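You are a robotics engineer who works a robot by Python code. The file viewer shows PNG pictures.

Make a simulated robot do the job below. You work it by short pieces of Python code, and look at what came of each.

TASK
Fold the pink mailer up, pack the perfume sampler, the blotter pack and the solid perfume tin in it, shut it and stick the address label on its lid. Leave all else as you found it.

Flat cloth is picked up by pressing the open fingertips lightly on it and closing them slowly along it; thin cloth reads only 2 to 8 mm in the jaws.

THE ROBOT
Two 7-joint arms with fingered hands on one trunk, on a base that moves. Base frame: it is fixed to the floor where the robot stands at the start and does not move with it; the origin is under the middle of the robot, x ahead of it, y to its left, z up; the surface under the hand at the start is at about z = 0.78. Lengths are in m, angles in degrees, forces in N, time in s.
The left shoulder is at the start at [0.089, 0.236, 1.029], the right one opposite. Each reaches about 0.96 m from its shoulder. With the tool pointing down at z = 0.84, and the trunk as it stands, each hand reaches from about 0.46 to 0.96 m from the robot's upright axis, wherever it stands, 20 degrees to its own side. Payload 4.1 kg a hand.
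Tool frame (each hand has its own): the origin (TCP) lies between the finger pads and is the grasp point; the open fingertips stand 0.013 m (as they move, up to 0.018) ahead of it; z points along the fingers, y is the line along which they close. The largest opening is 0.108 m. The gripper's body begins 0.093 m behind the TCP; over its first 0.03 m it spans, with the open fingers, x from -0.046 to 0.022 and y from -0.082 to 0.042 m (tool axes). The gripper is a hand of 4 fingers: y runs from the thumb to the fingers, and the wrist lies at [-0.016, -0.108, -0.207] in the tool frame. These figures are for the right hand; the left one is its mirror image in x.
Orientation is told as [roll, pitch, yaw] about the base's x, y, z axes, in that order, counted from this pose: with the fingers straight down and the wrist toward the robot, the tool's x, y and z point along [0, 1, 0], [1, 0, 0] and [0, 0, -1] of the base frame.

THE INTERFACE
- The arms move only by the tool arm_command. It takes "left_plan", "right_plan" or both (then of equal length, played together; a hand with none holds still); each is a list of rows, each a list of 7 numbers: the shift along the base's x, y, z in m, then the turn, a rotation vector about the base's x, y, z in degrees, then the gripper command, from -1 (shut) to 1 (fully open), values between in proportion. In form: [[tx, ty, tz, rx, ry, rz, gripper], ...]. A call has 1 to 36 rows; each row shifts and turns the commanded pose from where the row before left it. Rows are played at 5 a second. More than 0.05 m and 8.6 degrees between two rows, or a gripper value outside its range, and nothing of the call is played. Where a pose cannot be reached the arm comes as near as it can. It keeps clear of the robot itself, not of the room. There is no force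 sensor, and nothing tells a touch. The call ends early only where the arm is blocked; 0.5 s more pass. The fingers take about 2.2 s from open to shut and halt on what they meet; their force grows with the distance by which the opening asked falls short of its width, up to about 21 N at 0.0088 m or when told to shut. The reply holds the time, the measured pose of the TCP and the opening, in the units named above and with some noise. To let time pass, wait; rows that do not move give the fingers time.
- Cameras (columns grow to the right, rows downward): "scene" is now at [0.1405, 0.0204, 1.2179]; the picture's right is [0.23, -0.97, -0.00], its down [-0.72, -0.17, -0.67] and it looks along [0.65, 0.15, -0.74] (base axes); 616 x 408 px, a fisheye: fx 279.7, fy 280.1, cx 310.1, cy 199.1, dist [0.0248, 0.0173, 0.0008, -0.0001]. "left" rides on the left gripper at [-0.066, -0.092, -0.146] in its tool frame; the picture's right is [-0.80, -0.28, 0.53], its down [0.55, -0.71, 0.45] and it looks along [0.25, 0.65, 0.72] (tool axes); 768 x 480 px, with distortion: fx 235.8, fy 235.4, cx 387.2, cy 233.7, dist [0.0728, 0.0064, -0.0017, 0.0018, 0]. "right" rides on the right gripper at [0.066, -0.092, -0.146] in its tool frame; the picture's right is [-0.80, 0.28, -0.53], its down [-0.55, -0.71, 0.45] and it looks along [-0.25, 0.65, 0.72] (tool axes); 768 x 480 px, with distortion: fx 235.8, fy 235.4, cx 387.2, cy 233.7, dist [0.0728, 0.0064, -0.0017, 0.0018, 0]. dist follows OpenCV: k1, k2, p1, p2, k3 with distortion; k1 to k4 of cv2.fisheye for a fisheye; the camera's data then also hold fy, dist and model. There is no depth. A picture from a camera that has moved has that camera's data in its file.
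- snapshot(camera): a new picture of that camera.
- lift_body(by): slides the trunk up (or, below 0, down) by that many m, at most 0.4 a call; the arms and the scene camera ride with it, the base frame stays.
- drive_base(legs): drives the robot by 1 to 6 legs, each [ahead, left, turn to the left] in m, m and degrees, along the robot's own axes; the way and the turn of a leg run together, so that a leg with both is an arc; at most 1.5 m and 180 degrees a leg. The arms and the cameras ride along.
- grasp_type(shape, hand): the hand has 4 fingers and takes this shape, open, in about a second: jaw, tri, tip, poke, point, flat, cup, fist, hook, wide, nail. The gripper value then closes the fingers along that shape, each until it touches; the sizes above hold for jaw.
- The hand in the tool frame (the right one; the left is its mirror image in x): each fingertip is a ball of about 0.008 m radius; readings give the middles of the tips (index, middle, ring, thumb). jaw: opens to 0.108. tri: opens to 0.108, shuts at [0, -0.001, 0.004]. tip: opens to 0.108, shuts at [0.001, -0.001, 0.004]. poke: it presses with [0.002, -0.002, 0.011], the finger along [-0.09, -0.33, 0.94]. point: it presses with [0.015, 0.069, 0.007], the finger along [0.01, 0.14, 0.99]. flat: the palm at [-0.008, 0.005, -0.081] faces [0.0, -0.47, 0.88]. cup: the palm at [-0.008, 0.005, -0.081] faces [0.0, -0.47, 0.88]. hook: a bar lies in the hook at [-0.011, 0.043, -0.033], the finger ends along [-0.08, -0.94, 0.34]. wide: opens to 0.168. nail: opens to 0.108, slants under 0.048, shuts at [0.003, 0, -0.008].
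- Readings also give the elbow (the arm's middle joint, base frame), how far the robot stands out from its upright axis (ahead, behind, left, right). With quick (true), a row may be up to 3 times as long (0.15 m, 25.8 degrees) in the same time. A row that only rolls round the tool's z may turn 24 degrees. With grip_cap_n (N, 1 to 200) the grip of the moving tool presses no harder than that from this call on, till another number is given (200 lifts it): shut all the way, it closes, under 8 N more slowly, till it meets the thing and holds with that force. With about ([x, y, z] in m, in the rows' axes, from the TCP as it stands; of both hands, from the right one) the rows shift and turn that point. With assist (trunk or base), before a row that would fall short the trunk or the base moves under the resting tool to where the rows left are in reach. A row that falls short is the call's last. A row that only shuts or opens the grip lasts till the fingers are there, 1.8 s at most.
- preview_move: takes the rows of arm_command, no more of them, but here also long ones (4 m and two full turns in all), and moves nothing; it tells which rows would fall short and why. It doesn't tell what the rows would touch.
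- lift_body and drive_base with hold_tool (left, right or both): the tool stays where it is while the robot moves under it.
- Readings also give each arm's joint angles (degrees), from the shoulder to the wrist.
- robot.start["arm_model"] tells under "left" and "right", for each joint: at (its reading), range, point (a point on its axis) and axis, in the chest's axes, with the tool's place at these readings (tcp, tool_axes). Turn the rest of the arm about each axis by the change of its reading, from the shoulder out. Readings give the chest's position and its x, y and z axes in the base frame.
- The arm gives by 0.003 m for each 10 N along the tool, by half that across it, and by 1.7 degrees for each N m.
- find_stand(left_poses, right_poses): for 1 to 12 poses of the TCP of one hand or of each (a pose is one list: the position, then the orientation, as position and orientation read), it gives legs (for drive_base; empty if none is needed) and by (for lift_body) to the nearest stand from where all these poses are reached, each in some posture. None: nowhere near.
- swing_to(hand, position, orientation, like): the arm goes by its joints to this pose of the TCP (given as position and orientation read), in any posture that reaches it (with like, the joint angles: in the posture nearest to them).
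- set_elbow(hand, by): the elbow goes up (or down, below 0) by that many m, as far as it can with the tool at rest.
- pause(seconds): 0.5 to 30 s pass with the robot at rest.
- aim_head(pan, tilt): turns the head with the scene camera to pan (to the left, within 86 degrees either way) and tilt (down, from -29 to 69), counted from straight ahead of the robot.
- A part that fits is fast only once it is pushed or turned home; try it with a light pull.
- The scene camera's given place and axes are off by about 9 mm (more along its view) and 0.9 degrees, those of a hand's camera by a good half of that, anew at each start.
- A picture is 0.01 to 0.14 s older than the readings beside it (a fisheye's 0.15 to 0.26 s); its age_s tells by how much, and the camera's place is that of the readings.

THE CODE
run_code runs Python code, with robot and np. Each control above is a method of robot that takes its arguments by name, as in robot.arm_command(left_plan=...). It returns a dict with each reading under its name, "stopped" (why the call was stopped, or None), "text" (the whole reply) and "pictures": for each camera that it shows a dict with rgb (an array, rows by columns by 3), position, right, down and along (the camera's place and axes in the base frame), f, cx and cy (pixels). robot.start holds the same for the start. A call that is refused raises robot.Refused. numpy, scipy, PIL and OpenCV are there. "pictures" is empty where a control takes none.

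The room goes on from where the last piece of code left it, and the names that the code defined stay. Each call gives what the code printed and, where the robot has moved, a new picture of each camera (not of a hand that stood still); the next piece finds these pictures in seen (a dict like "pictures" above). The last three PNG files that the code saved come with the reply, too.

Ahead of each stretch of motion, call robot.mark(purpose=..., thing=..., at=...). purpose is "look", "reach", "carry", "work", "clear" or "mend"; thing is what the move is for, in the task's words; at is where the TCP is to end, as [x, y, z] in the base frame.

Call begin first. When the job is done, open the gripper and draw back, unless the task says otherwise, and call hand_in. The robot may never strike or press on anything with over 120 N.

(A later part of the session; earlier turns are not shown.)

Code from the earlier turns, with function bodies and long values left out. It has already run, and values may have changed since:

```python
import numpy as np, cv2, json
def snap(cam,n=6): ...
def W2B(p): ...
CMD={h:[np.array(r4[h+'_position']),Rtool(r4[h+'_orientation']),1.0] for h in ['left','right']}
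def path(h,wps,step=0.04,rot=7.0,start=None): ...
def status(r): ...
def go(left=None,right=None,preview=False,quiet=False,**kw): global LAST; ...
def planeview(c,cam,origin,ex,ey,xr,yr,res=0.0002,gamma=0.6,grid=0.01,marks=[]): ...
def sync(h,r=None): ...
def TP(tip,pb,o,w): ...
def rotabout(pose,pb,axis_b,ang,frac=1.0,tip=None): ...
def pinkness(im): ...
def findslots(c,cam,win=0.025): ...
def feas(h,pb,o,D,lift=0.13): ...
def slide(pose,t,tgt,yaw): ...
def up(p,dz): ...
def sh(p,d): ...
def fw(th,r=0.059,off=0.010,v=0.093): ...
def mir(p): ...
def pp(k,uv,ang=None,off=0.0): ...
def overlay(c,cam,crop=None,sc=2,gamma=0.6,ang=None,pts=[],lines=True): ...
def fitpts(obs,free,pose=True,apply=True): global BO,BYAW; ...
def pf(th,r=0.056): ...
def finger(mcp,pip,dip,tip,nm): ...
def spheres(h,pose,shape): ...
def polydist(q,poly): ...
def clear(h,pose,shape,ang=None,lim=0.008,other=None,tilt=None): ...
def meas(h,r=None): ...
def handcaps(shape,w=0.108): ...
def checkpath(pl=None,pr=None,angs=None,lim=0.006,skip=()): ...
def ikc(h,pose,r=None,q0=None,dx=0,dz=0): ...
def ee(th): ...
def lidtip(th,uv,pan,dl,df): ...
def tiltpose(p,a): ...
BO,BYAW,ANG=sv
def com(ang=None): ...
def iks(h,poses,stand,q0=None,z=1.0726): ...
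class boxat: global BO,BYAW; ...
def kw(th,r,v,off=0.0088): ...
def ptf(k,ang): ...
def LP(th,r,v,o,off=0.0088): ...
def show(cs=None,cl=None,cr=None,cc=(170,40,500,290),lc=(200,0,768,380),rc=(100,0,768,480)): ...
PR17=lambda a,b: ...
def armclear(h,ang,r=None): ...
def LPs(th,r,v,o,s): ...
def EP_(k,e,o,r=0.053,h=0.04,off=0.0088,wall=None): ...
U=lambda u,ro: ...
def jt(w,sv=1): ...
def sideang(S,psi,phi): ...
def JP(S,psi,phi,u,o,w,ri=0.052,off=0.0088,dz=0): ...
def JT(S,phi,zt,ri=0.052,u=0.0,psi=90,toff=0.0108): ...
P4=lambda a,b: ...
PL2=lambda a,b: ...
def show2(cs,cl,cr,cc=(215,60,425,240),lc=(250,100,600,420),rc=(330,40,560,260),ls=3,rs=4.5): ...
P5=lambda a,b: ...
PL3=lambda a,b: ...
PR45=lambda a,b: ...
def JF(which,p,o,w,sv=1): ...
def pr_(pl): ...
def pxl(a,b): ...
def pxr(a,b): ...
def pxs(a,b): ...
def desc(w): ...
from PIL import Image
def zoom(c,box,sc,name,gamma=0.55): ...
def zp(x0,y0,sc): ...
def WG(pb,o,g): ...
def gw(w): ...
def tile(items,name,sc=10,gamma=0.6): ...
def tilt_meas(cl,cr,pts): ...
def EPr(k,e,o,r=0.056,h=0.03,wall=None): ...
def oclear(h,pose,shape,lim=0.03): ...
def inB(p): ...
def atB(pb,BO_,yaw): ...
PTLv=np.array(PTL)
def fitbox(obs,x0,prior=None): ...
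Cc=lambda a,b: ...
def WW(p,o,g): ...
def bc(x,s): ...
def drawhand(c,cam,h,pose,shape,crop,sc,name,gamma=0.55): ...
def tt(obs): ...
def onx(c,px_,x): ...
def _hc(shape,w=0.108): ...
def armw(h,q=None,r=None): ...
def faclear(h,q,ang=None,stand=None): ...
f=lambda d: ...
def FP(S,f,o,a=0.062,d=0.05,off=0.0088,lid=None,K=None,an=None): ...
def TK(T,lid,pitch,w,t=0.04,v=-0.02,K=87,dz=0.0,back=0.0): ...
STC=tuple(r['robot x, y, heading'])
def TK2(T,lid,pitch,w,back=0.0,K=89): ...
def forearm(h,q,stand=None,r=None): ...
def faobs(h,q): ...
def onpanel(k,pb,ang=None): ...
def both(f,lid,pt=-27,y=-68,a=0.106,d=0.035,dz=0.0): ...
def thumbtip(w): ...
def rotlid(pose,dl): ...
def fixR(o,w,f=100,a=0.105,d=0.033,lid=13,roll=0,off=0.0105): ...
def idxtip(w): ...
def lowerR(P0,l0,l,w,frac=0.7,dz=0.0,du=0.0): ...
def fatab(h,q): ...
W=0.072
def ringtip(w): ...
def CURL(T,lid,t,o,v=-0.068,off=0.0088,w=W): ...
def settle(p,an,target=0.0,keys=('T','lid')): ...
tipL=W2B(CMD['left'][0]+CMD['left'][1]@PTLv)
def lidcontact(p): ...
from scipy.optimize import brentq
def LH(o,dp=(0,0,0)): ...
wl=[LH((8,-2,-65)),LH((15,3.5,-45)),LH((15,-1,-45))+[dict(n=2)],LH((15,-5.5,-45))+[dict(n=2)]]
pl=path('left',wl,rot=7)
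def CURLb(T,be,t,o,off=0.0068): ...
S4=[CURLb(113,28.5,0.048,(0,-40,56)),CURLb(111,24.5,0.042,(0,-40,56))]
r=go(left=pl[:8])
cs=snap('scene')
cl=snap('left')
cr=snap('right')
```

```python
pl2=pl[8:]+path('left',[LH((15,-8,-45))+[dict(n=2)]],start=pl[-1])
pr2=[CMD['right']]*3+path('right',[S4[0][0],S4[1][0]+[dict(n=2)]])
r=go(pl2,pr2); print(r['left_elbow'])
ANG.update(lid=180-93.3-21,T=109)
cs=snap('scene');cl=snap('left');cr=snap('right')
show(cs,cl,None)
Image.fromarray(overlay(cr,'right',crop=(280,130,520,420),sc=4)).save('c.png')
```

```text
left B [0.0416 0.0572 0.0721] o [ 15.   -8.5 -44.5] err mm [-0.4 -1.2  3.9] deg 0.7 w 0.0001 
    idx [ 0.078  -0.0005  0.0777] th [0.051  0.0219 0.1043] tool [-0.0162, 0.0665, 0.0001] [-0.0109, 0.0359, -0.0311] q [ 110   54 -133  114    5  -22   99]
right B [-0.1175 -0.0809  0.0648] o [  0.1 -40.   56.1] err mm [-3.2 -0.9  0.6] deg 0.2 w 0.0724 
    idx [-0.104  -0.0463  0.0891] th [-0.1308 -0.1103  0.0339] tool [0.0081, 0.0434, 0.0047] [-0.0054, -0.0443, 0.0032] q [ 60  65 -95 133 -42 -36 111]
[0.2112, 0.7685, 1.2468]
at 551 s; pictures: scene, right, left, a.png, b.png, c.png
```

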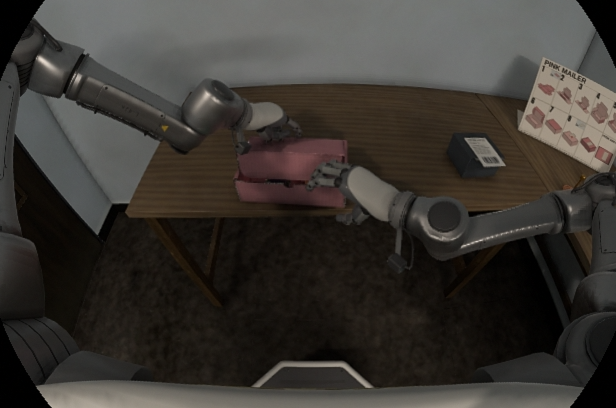

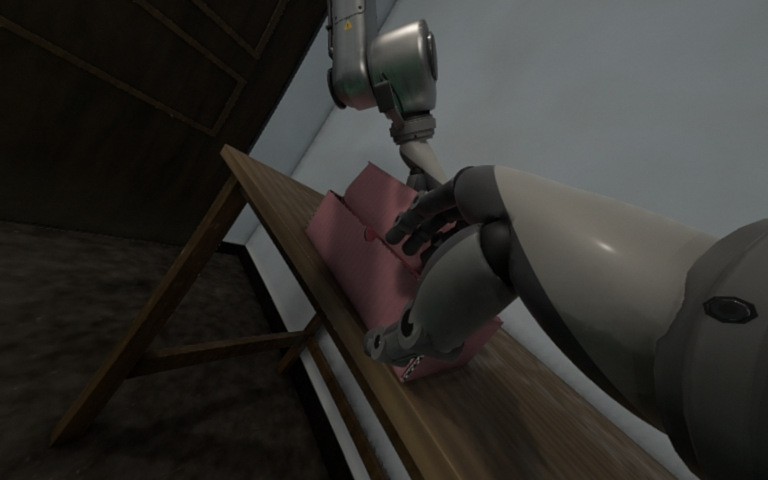

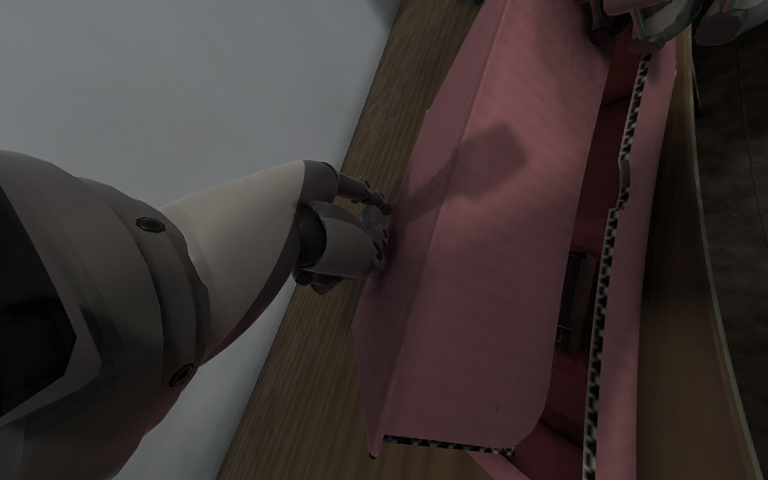

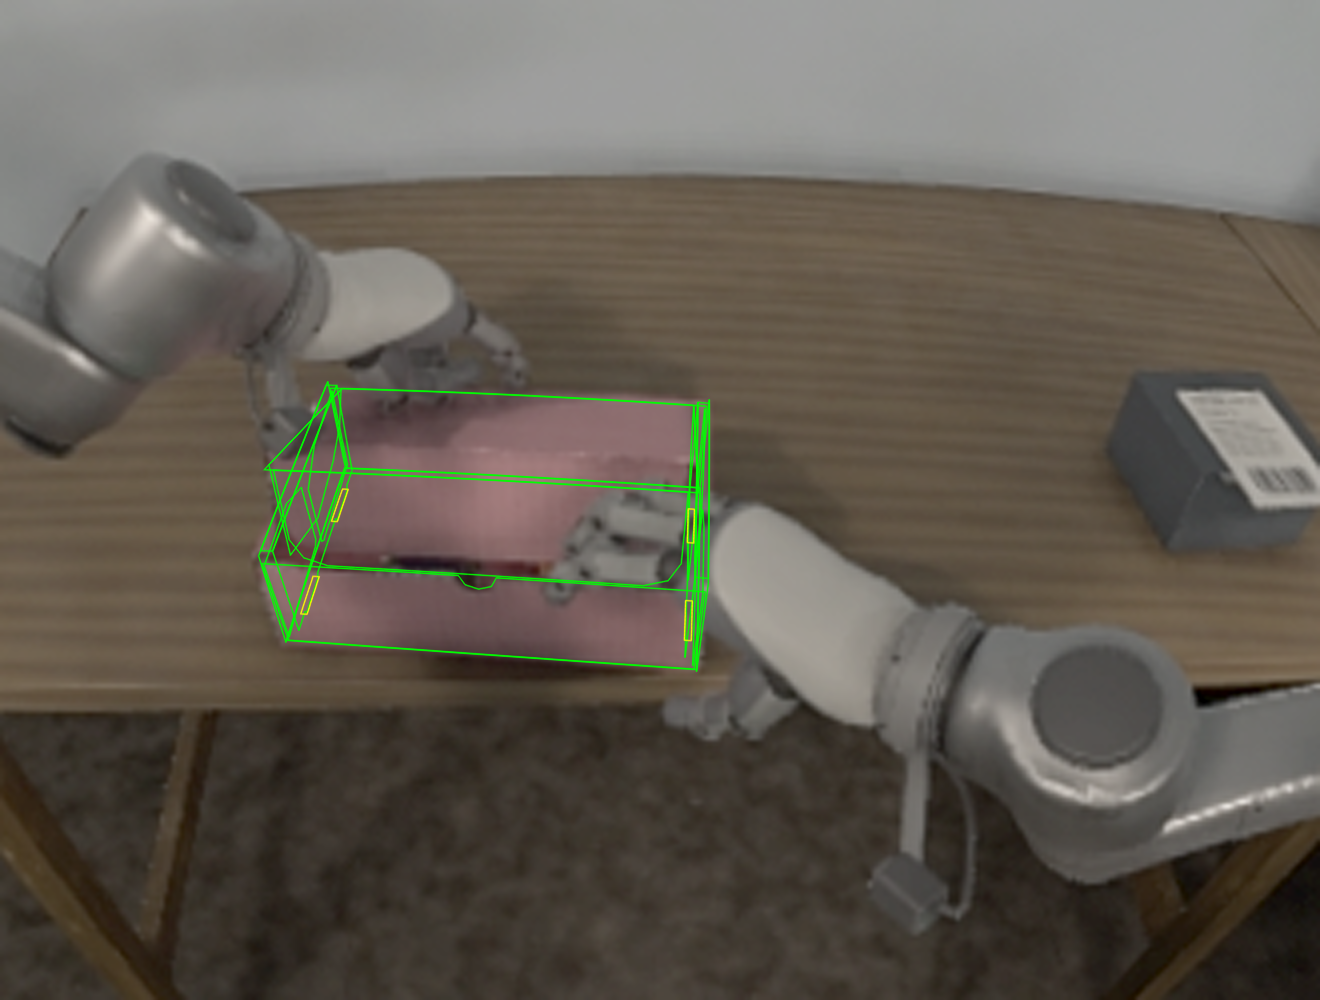

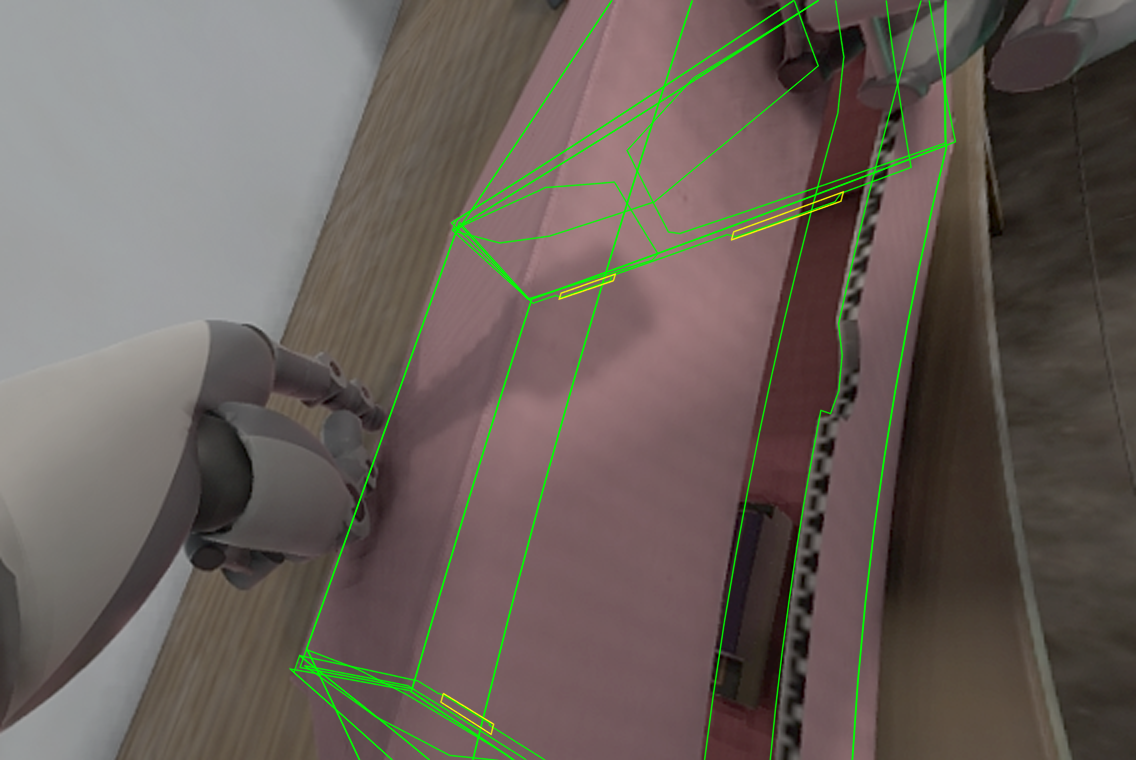

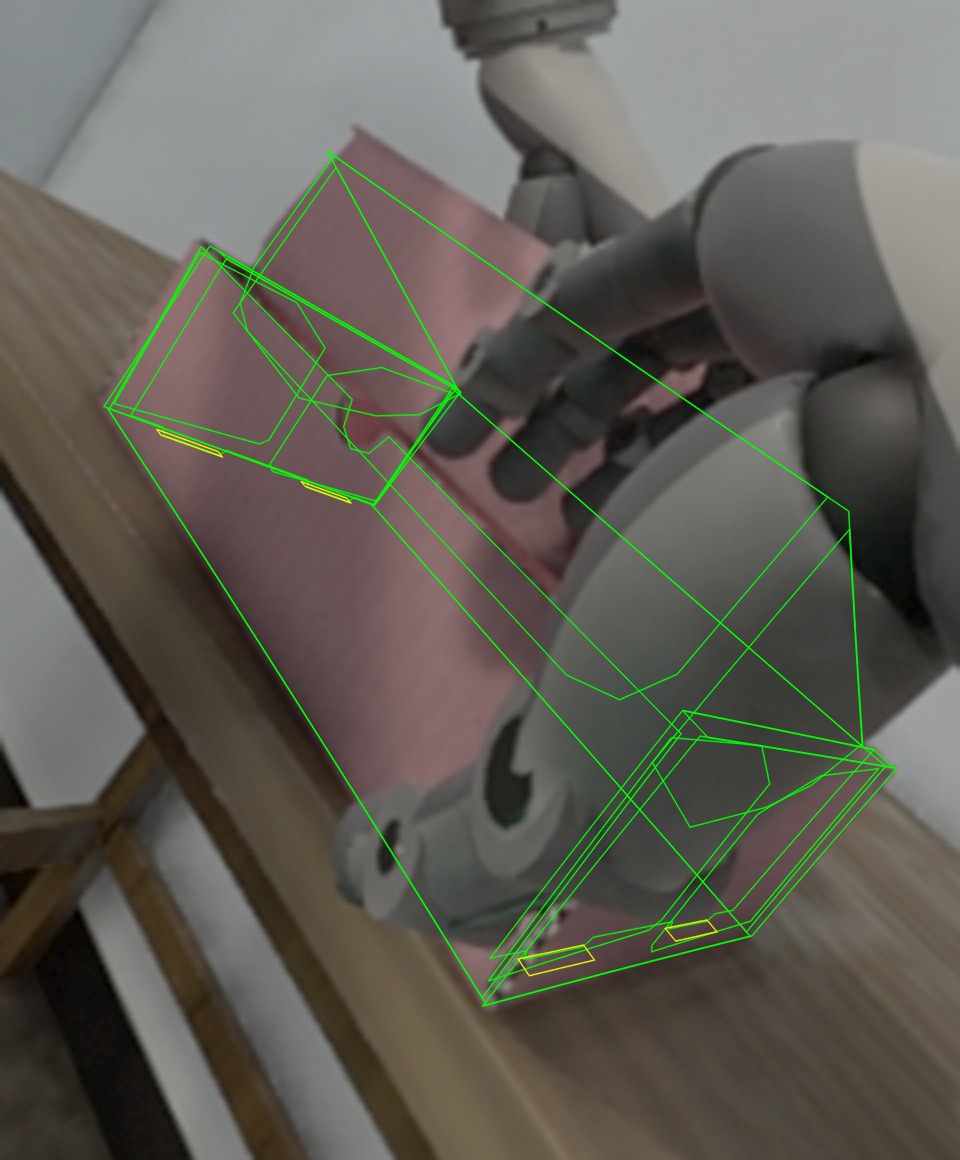

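```python
wl=[LH((15,-12,-45),(0,0,-0.0007))+[dict(n=2)],LH((15,-16,-45),(0,0,-0.0012))+[dict(n=2)]]
pl=path('left',wl)
an=dict(ANG); an['lid']=180-93.3-18
for p,q in zip(pl,iks('left',pl,STC)): print(lidcontact(p),q[0],q[2],faclear('left',q[0],an,STC),fatab('left',q[0]),clear('left',p,'point',an,0.012,other=('right',CMD['right'],'jaw')), {k:v for k,v in clear('left',p,'point',an,0.04).items() if 'cam' in k})
p,an=CURLb(106,19,0.031,(0,-40,56)); print(W2B(p[0]+p[1]@ringtip(W)),clear('right',p,'jaw',an,0.012),clear('right',CMD['right'],'jaw',an,0.012))
```

```text
(np.float64(15.6), np.str_('t1'), np.float64(0.045), np.float64(0.043)) [  92   59 -110  117   23  -32   70] 27 ('lid', 62) 153 {'lid:t1': -2, 'K:i3': -1, 'lid:i3': -1, 'lid:t2': 0, 'lid:t0': 1, 'lid:m2': 5, 'K:i2': 6, 'lid:m3': 6, 'lid:i2': 6} {}
(np.float64(12.2), np.str_('t1'), np.float64(0.045), np.float64(0.043)) [ 80  60 -95 118  26 -37  59] 25 ('lid', 58) 147 {'lid:t1': -5, 'lid:t2': -3, 'lid:t0': -2, 'K:i3': -1, 'lid:i3': -1, 'lid:m3': 3, 'lid:m2': 3, 'lid:i2': 5, 'K:i2': 6} {}
(np.float64(8.9), np.str_('t1'), np.float64(0.044), np.float64(0.044)) [ 72  59 -86 119  26 -40  53] 25 ('lid', 54) 140 {'lid:t1': -7, 'lid:t0': -6, 'lid:t2': -5, 'K:i3': -1, 'lid:i3': -1, 'lid:m2': 0, 'lid:m3': 1, 'K:i2': 5, 'lid:i2': 5} {}
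(np.float64(5.5), np.str_('t1'), np.float64(0.043), np.float64(0.044)) [ 66  59 -80 119  24 -41  51] 25 ('lid', 53) 132 {'lid:t1': -10, 'lid:t0': -10, 'lid:t2': -8, 'lid:m2': -3, 'lid:m3': -2, 'K:i3': -1, 'lid:i3': -1, 'lid:i2': 4, 'K:i2': 5, 'lid:r2': 10, 'lid:r3': 11} {}
[-0.0769 -0.068   0.0898] {'T:r3': -2, 'T:r2': -1, 'lid:r2': 4, 'F:m3': 8, 'F:r3': 10, 'lid:r3': 10, 'lid:r1': 10, 'T:r1': 10, 'T:m2': 11, 'T:m3': 12} {'T:r3': -6, 'T:r2': -5, 'lid:r2': -1, 'lid:r3': 6, 'T:m3': 7, 'T:m2': 7, 'lid:r1': 8, 'T:r1': 8, 'F:m3': 9, 'lid:m2': 12}
at 551 s; pictures: none, as the robot has not moved
```

```python
robot.mark(purpose='work',thing='lid and tuck flap of the pink mailer',at=[float(x) for x in pl[-1][0]])
pr=[CMD['right']]*2+path('right',[CURLb(106,19,0.031,(0,-40,56))[0]+[dict(n=2)]])
r=go(pl,pr); print(r['left_elbow'])
ANG.update(lid=180-93.3-19,T=104)
cs=snap('scene');cl=snap('left');cr=snap('right')
show(cs,cl,None)
Image.fromarray(overlay(cr,'right',crop=(280,130,520,420),sc=4)).save('c.png')
```

```text
left B [0.0408 0.0557 0.0627] o [ 14.8 -16.5 -44.8] err mm [-2.2 -1.6  5. ] deg 0.6 w 0.0001 
    idx [ 0.0786 -0.0014  0.0792] th [0.0469 0.0243 0.0967] tool [-0.0143, 0.069, -0.0004] [-0.011, 0.035, -0.0289] q [  98   59 -123  114   -7  -26  101]
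right B [-0.1215 -0.0813  0.0621] o [  0.3 -40.2  56.2] err mm [-2.8 -1.4  0.3] deg 0.5 w 0.0724 
    idx [-0.1081 -0.0468  0.0866] th [-0.1347 -0.1107  0.031 ] tool [0.0081, 0.0434, 0.0047] [-0.0054, -0.0443, 0.0032] q [ 59  64 -95 133 -43 -37 110]
[0.2077, 0.8102, 1.189]
at 553 s; pictures: scene, right, left, a.png, b.png, c.png
```

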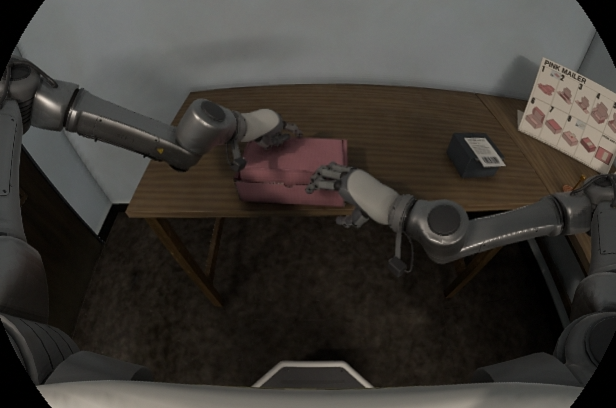

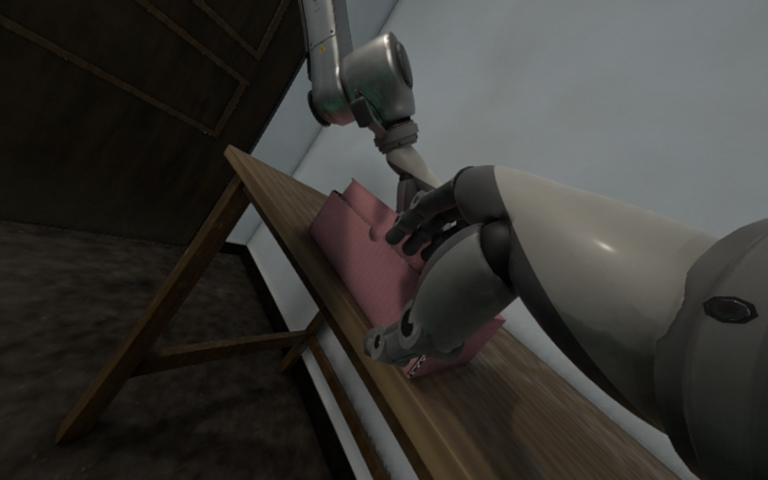

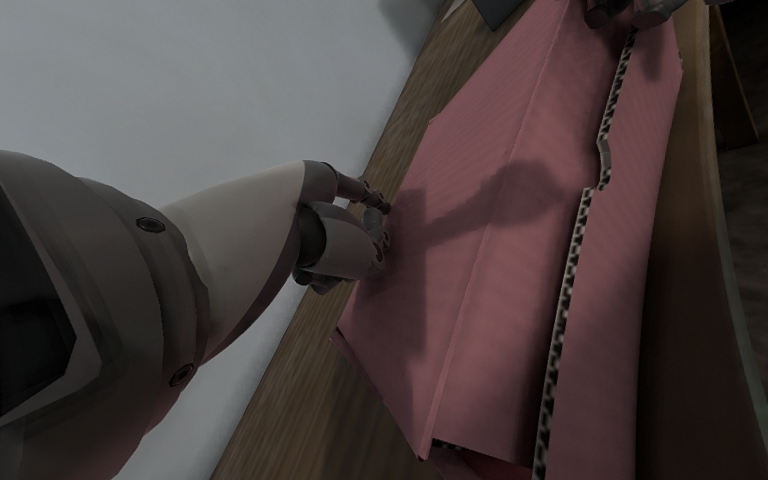

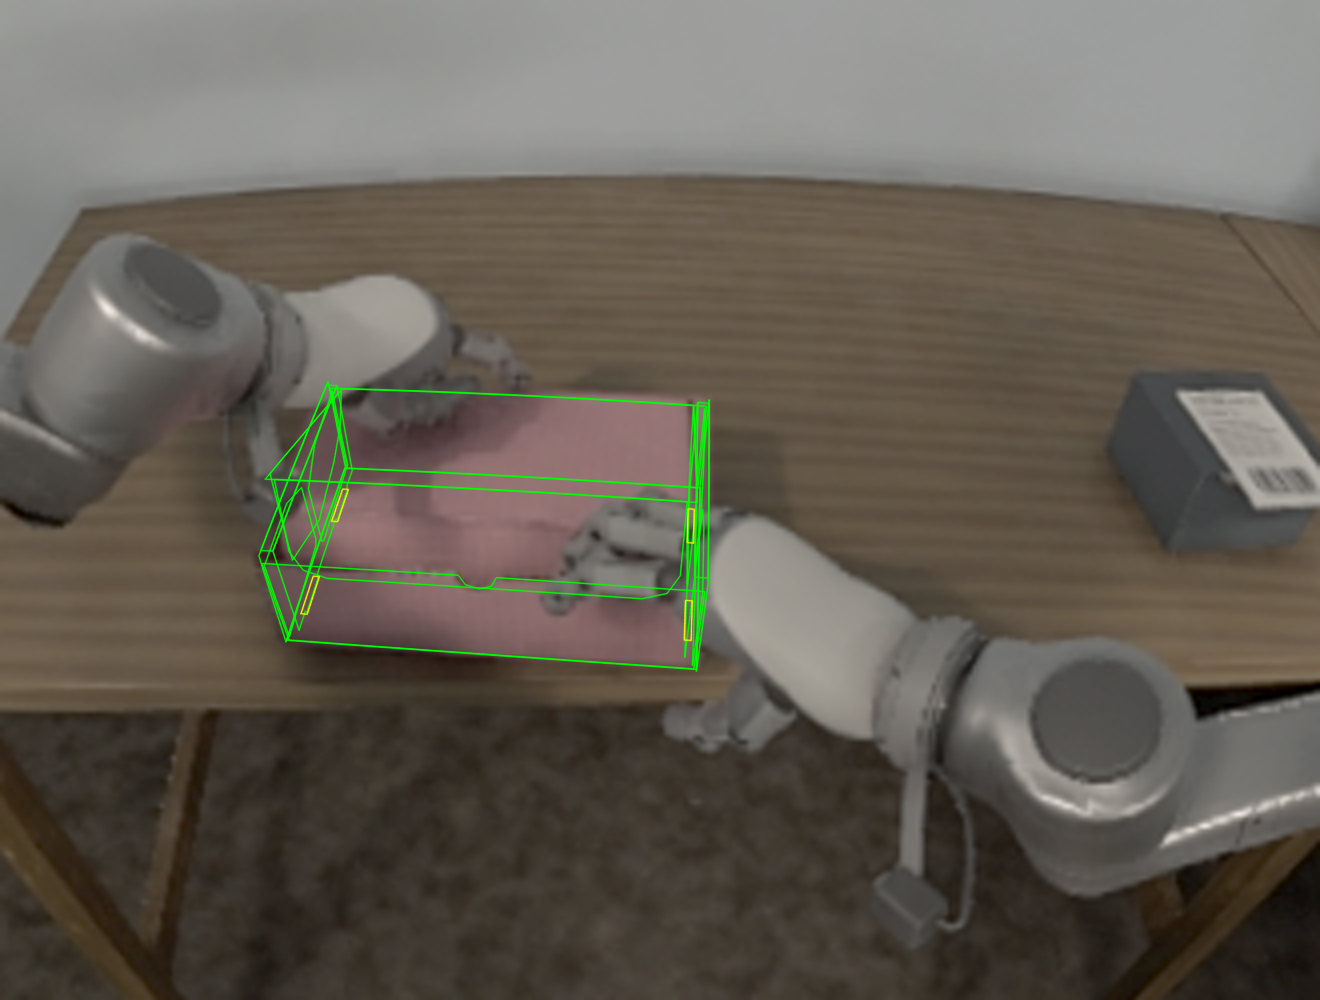

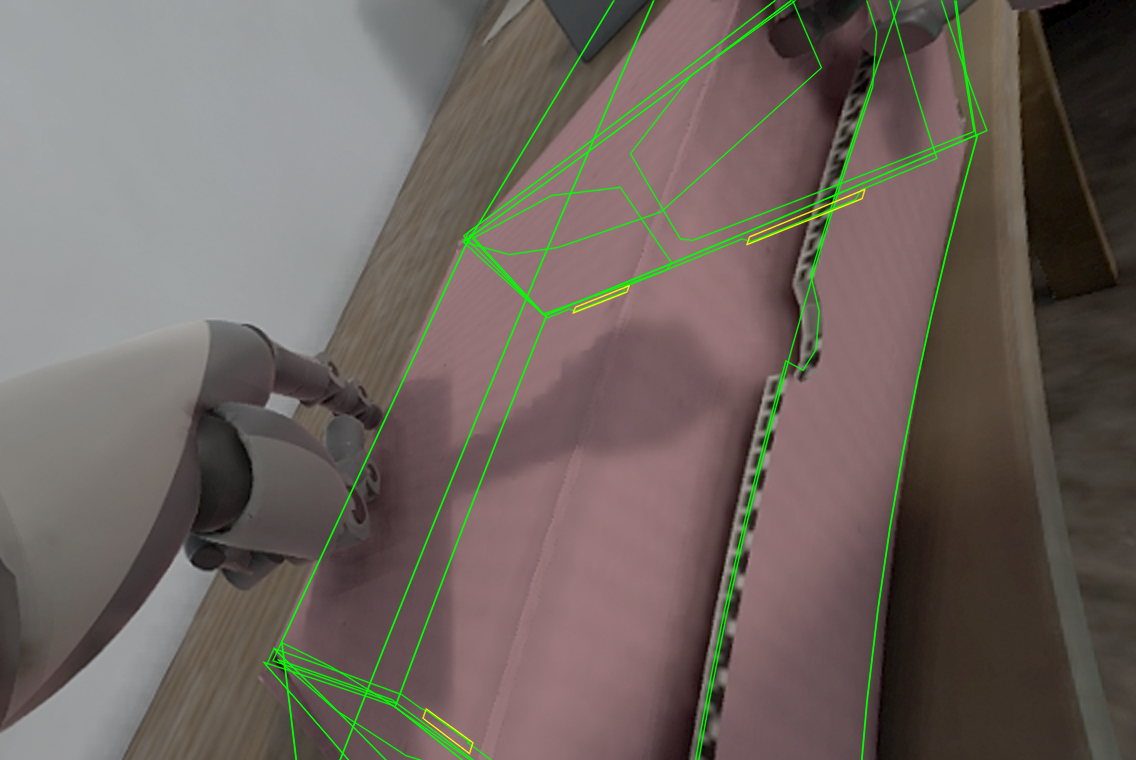

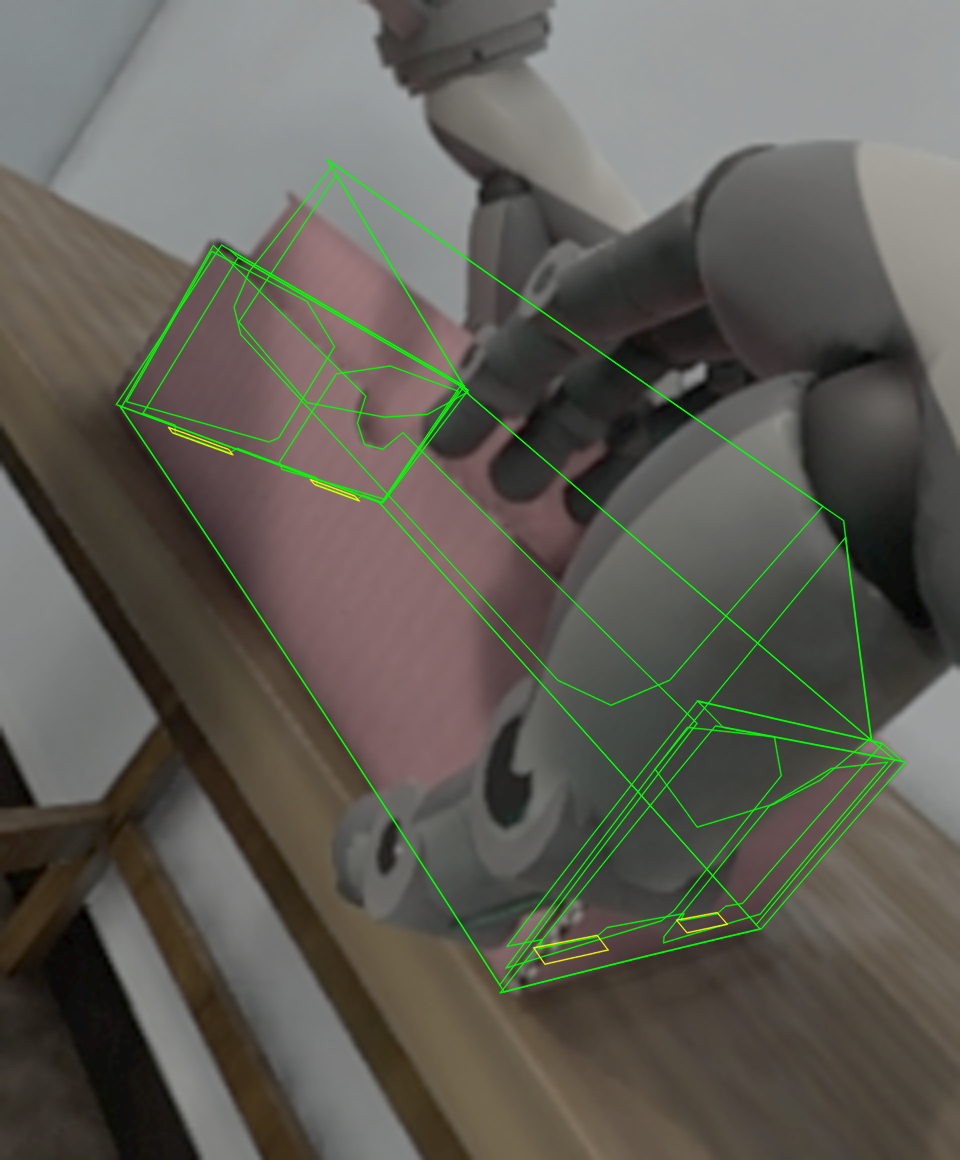

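```python
ANG.update(K=91.5,lid=180-91.5-12,T=97,F=86)
def midtip(w): return np.array([c for c in handcaps('jaw',w) if c[0]=='m3'][0][2],float)/1000
print(W2B(CMD['right'][0]+CMD['right'][1]@midtip(W)))
wr=[TP(midtip(W),(-0.101,-0.055,0.094),(0,-40,55),W),TP(midtip(W),(-0.094,-0.053,0.122),(0,-38,51),W),TP(midtip(W),(-0.066,-0.05,0.123),(0,-37,48),W),TP(midtip(W),(-0.054,-0.05,0.108),(0,-37,47),W)]
press=[TP(midtip(W),(-0.056,-0.05,0.092),(0,-37,47),W)+[dict(n=2)],TP(midtip(W),(-0.057,-0.05,0.0785),(0,-37,47),W)+[dict(n=3)]]
pr=path('right',wr+press,step=0.02)
for i,(p,q) in enumerate(zip(pr,iks('right',pr,STC))):
    an=dict(ANG)
    if i>=len(pr)-3: an.update(lid=88.5,T=90)
    print(q[0],q[2],fatab('right',q[0]),clear('right',p,'jaw',an,0.012,other=('left',CMD['left'],'point')))
```

```text
[-0.0904 -0.0558  0.0867]
[ 51  63 -87 136 -36 -38  99] 8 154 {'T:r3': 7, 'lid:r3': 9, 'lid:r2': 11, 'T:r2': 11}
[ 51  62 -85 139 -28 -42  93] 5 171 {'lid:r3': 7, 'T:r3': 7}
[ 53  62 -84 142 -22 -47  90] 2 187 {}
[ 53  61 -83 141 -19 -48  88] 3 183 {}
[ 53  59 -81 139 -17 -49  87] 4 173 {}
[ 50  58 -79 137 -17 -49  85] 7 162 {'lid:i3': -3, 'T:i3': -3, 'lid:m3': 0, 'lid:r3': 5, 'T:m3': 9, 'lid:i2': 10, 'T:i2': 10}
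[ 47  57 -77 136 -18 -48  83] 7 157 {'lid:i3': -8, 'lid:m3': -8, 'T:i3': -7, 'lid:r3': -3, 'lid:i2': 2, 'T:i2': 2, 'lid:m2': 5, 'T:m3': 8, 'lid:r2': 11, 'T:m2': 11}
[ 45  56 -76 136 -18 -48  82] 8 158 {'T:i3': -8, 'lid:i3': -7, 'lid:m3': -7, 'lid:r3': -7, 'lid:i2': -5, 'T:i2': -5, 'lid:m2': -3, 'lid:r2': 3, 'T:m2': 7, 'T:m3': 7}
[ 44  55 -75 135 -18 -47  81] 8 153 {'lid:i3': 7, 'lid:m3': 7, 'T:i3': 7, 'lid:r3': 10, 'F:i3': 11}
[ 42  55 -75 135 -18 -47  80] 9 154 {'lid:i3': 2, 'lid:m3': 2, 'T:i3': 3, 'lid:r3': 6, 'F:i3': 7}
[ 41  54 -74 134 -19 -47  79] 9 149 {'lid:i3': -2, 'lid:m3': -2, 'T:i3': -1, 'lid:r3': 1, 'F:i3': 4, 'T:m3': 10, 'lid:m2': 11, 'lid:i2': 12, 'T:i2': 12}
at 553 s; pictures: none, as the robot has not moved
```

```python
wr=[TP(midtip(W),(-0.099,-0.055,0.095),(0,-40,56),W),TP(midtip(W),(-0.091,-0.053,0.119),(0,-38,55),W),TP(midtip(W),(-0.062,-0.05,0.122),(0,-37,53),W),TP(midtip(W),(-0.050,-0.05,0.11),(0,-37,51),W)]
press=[TP(midtip(W),(-0.052,-0.05,0.092),(0,-37,50),W)+[dict(n=2)],TP(midtip(W),(-0.053,-0.05,0.079),(0,-37,50),W)+[dict(n=3)]]
pr=path('right',wr+press,step=0.02)
print(clear('right',pr[-1],'jaw',dict(ANG,lid=88.5,T=90),0.02))
robot.mark(purpose='work',thing='lid of the pink mailer',at=[float(x) for x in pr[-1][0]])
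r=go(right=pr)
ANG.update(lid=88.5,T=90)
cs=snap('scene');cl=snap('left');cr=snap('right')
show(cs,cl,None)
Image.fromarray(overlay(cr,'right',crop=(230,130,560,450),sc=3)).save('c.png')
```

```text
{'lid:i3': -2, 'lid:m3': -2, 'T:i3': 1, 'lid:r3': 2, 'F:i3': 7, 'lid:m2': 11, 'lid:i2': 12, 'T:i2': 13, 'F:t2': 14, 'T:m3': 14, 'F:i2': 15, 'lid:r2': 16, 'T:t2': 18, 'eFR:t2': 20}
left B [0.0427 0.0572 0.0596] o [ 14.8 -16.6 -44.7] err mm [-0.3 -0.1  1.9] deg 0.7 w 0.1036 
    idx [ 0.0798 -0.0006  0.0771] th [0.0474 0.0261 0.094 ] tool [-0.0151, 0.0693, -0.0015] [-0.0116, 0.034, -0.0297] q [  98   59 -122  114   -7  -27  102]
right B [-0.0859 -0.0734  0.0568] o [  0.  -37.2  50. ] err mm [-1.3 -1.4  0.8] deg 0.2 w 0.0712 
    idx [-0.0684 -0.0409  0.0796] th [-0.1032 -0.1025  0.0275] tool [0.0075, 0.0426, 0.0037] [-0.0054, -0.0443, 0.0032] q [ 64  61 -98 132 -33 -44 108]
at 556 s; pictures: scene, right, left, a.png, b.png, c.png
```

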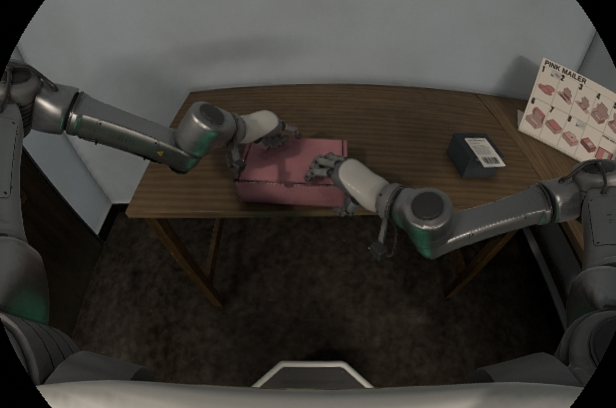

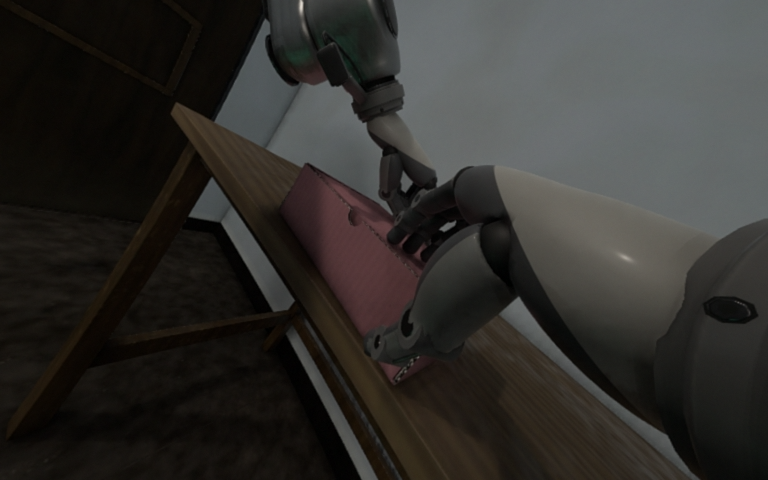

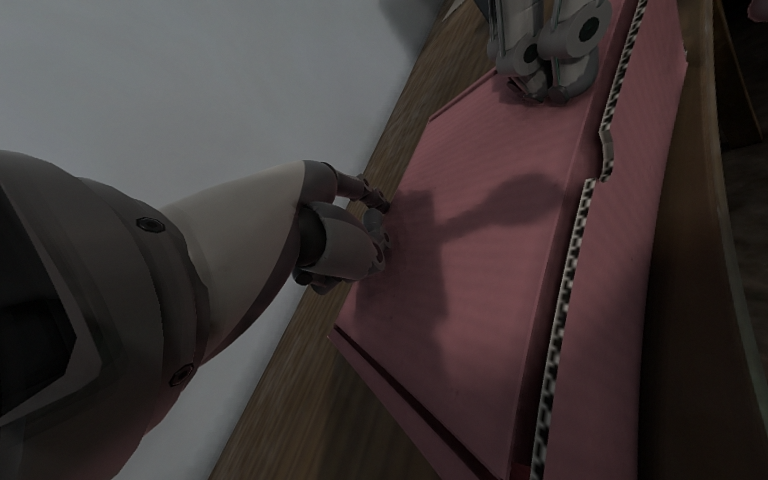

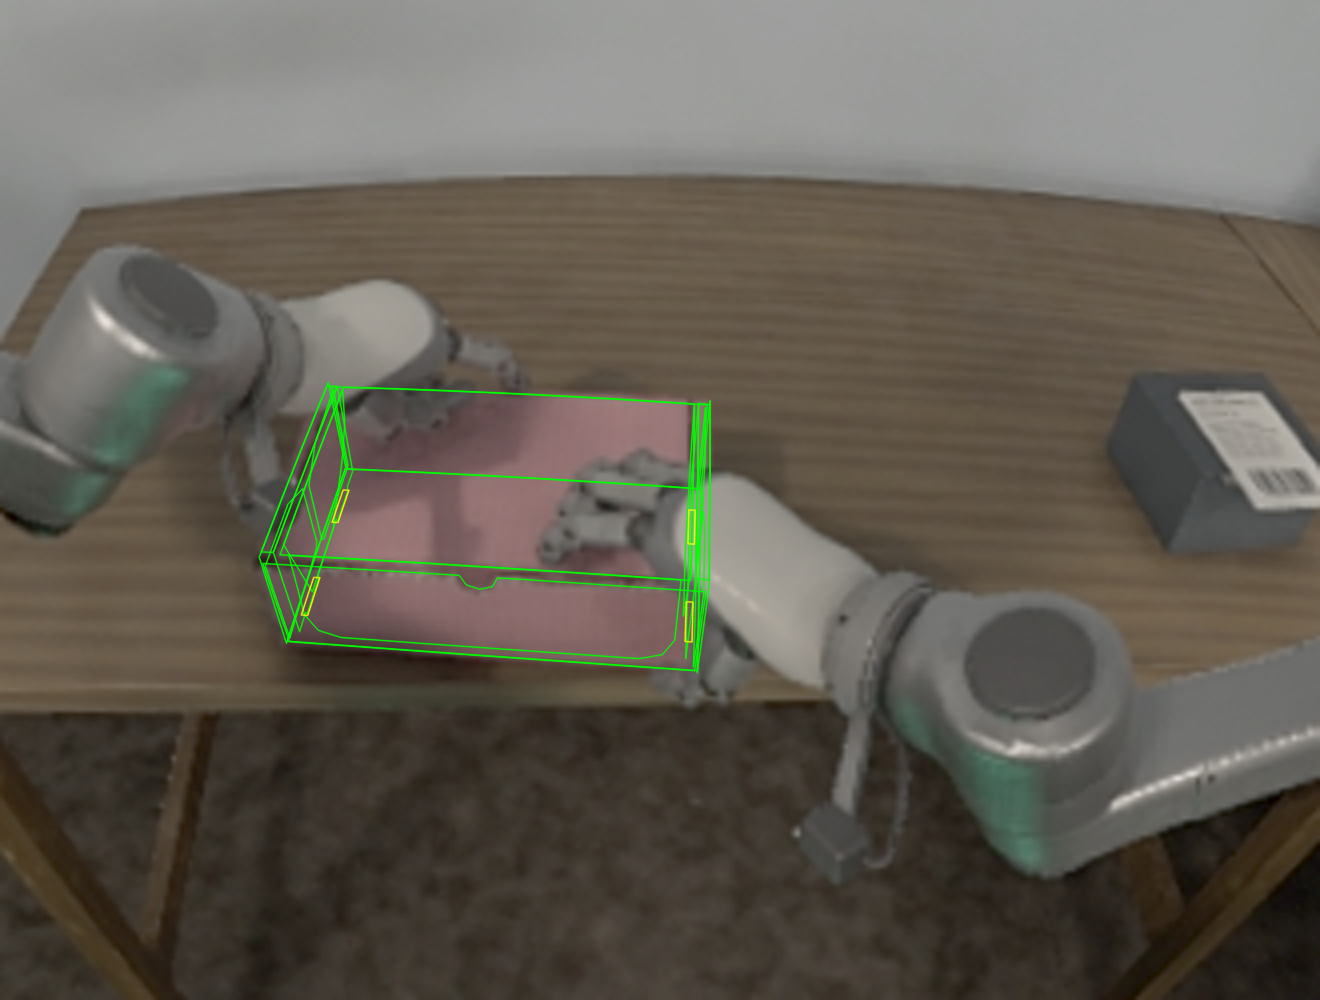

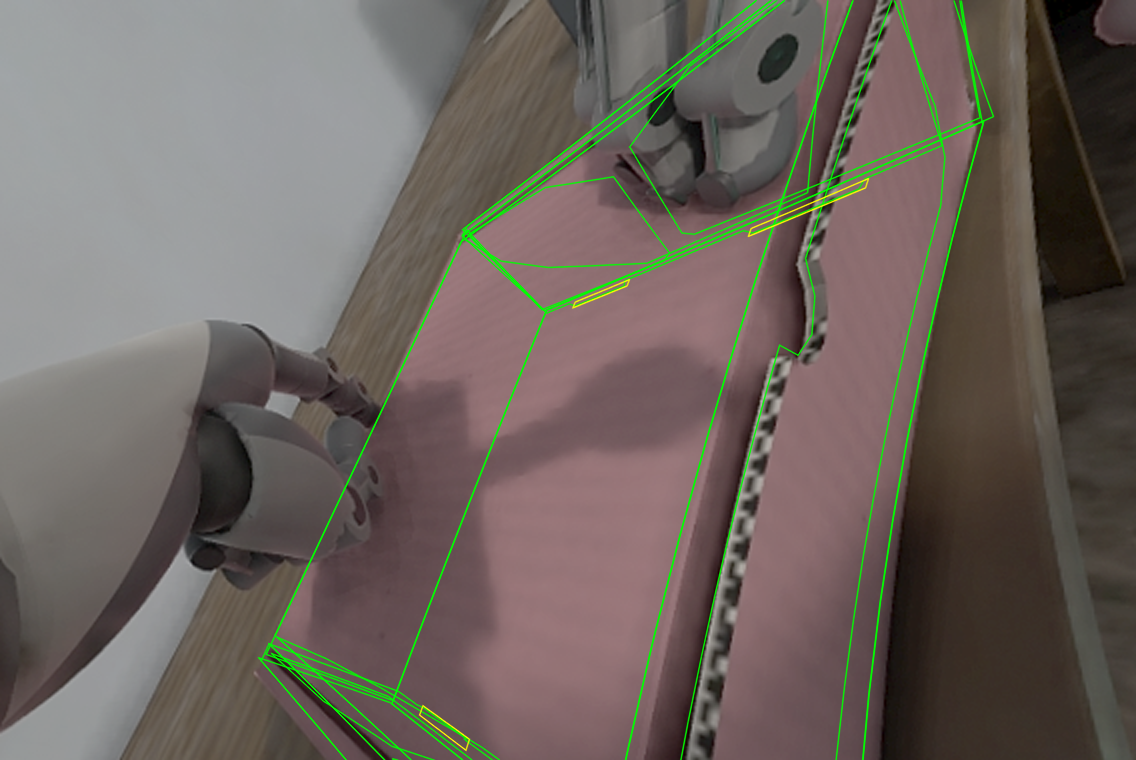

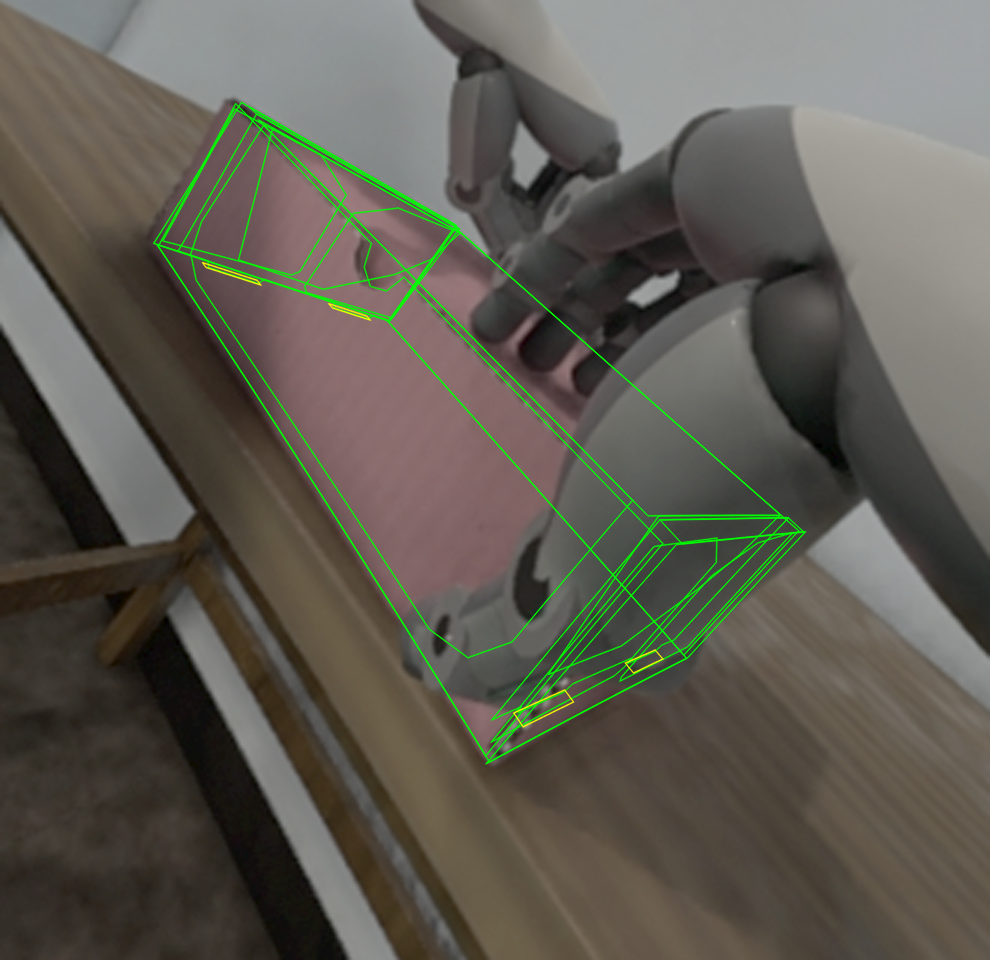

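```python
wl=[LH((14,-14,-47),(0.004,0.002,0.014)),TP(PTLv,(0.07,0.04,0.125),(6,-14,-60),.108),TP(PTLv,(0.05,0.085,0.135),(0,-14,-70),.108)]
pl=path('left',wl,step=0.025)
pr=path('right',[TP(midtip(W),(-0.053,-0.05,0.0755),(0,-37,50),W)+[dict(n=3)]])
checkpath(pl,pr,lim=0.008,skip=('lid:i3','lid:m3','lid:r3','T:i3','F:i3'))
robot.mark(purpose='work',thing='lid of the pink mailer',at=[float(x) for x in pr[-1][0]])
r=go(pl,pr)
r=robot.pause(seconds=4); LAST=r; status(r)
cs=snap('scene');cl=snap('left');cr=snap('right')
show(cs,cl,None)
```

```text
2 L {} R {'lid:m2': 8}
3 L {} R {'lid:m2': 8}
4 L {} R {'lid:m2': 8}
5 L {} R {'lid:m2': 8}
left B [0.039  0.1525 0.1172] o [  0.2 -14.3 -69.9] err mm [-2.3  0.6 -0.8] deg 0.4 w 0.0 
    idx [0.0477 0.0865 0.1339] th [0.0368 0.1245 0.1543] tool [-0.0145, 0.0671, -0.0002] [-0.0116, 0.034, -0.0297] q [  97   68 -118   90   -2   37   85]
right B [-0.0865 -0.073   0.0536] o [ -0.1 -37.3  50. ] err mm [-2.  -1.   1.1] deg 0.3 w 0.0722 
    idx [-0.0692 -0.0381  0.0764] th [-0.1038 -0.102   0.0242] tool [0.0092, 0.044, 0.0048] [-0.0054, -0.0443, 0.0032] q [ 64  61 -98 131 -34 -44 108]
left B [0.0401 0.1513 0.1187] o [  0.1 -14.  -69.8] err mm [-1.2 -0.6  0.7] deg 0.2 w 0.0 
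    idx [0.049  0.0852 0.1351] th [0.0381 0.123  0.1557] tool [-0.0145, 0.0671, -0.0002] [-0.0116, 0.034, -0.0297] q [  97   68 -118   89   -2   37   85]
right B [-0.0863 -0.0732  0.0535] o [ -0.1 -37.3  50. ] err mm [-1.8 -1.2  1. ] deg 0.3 w 0.0722 
    idx [-0.0684 -0.0399  0.0757] th [-0.1036 -0.1022  0.0241] tool [0.0077, 0.0429, 0.0047] [-0.0054, -0.0443, 0.0032] q [ 64  61 -98 131 -34 -44 108]
at 561 s; pictures: scene, left, a.png, b.png
```

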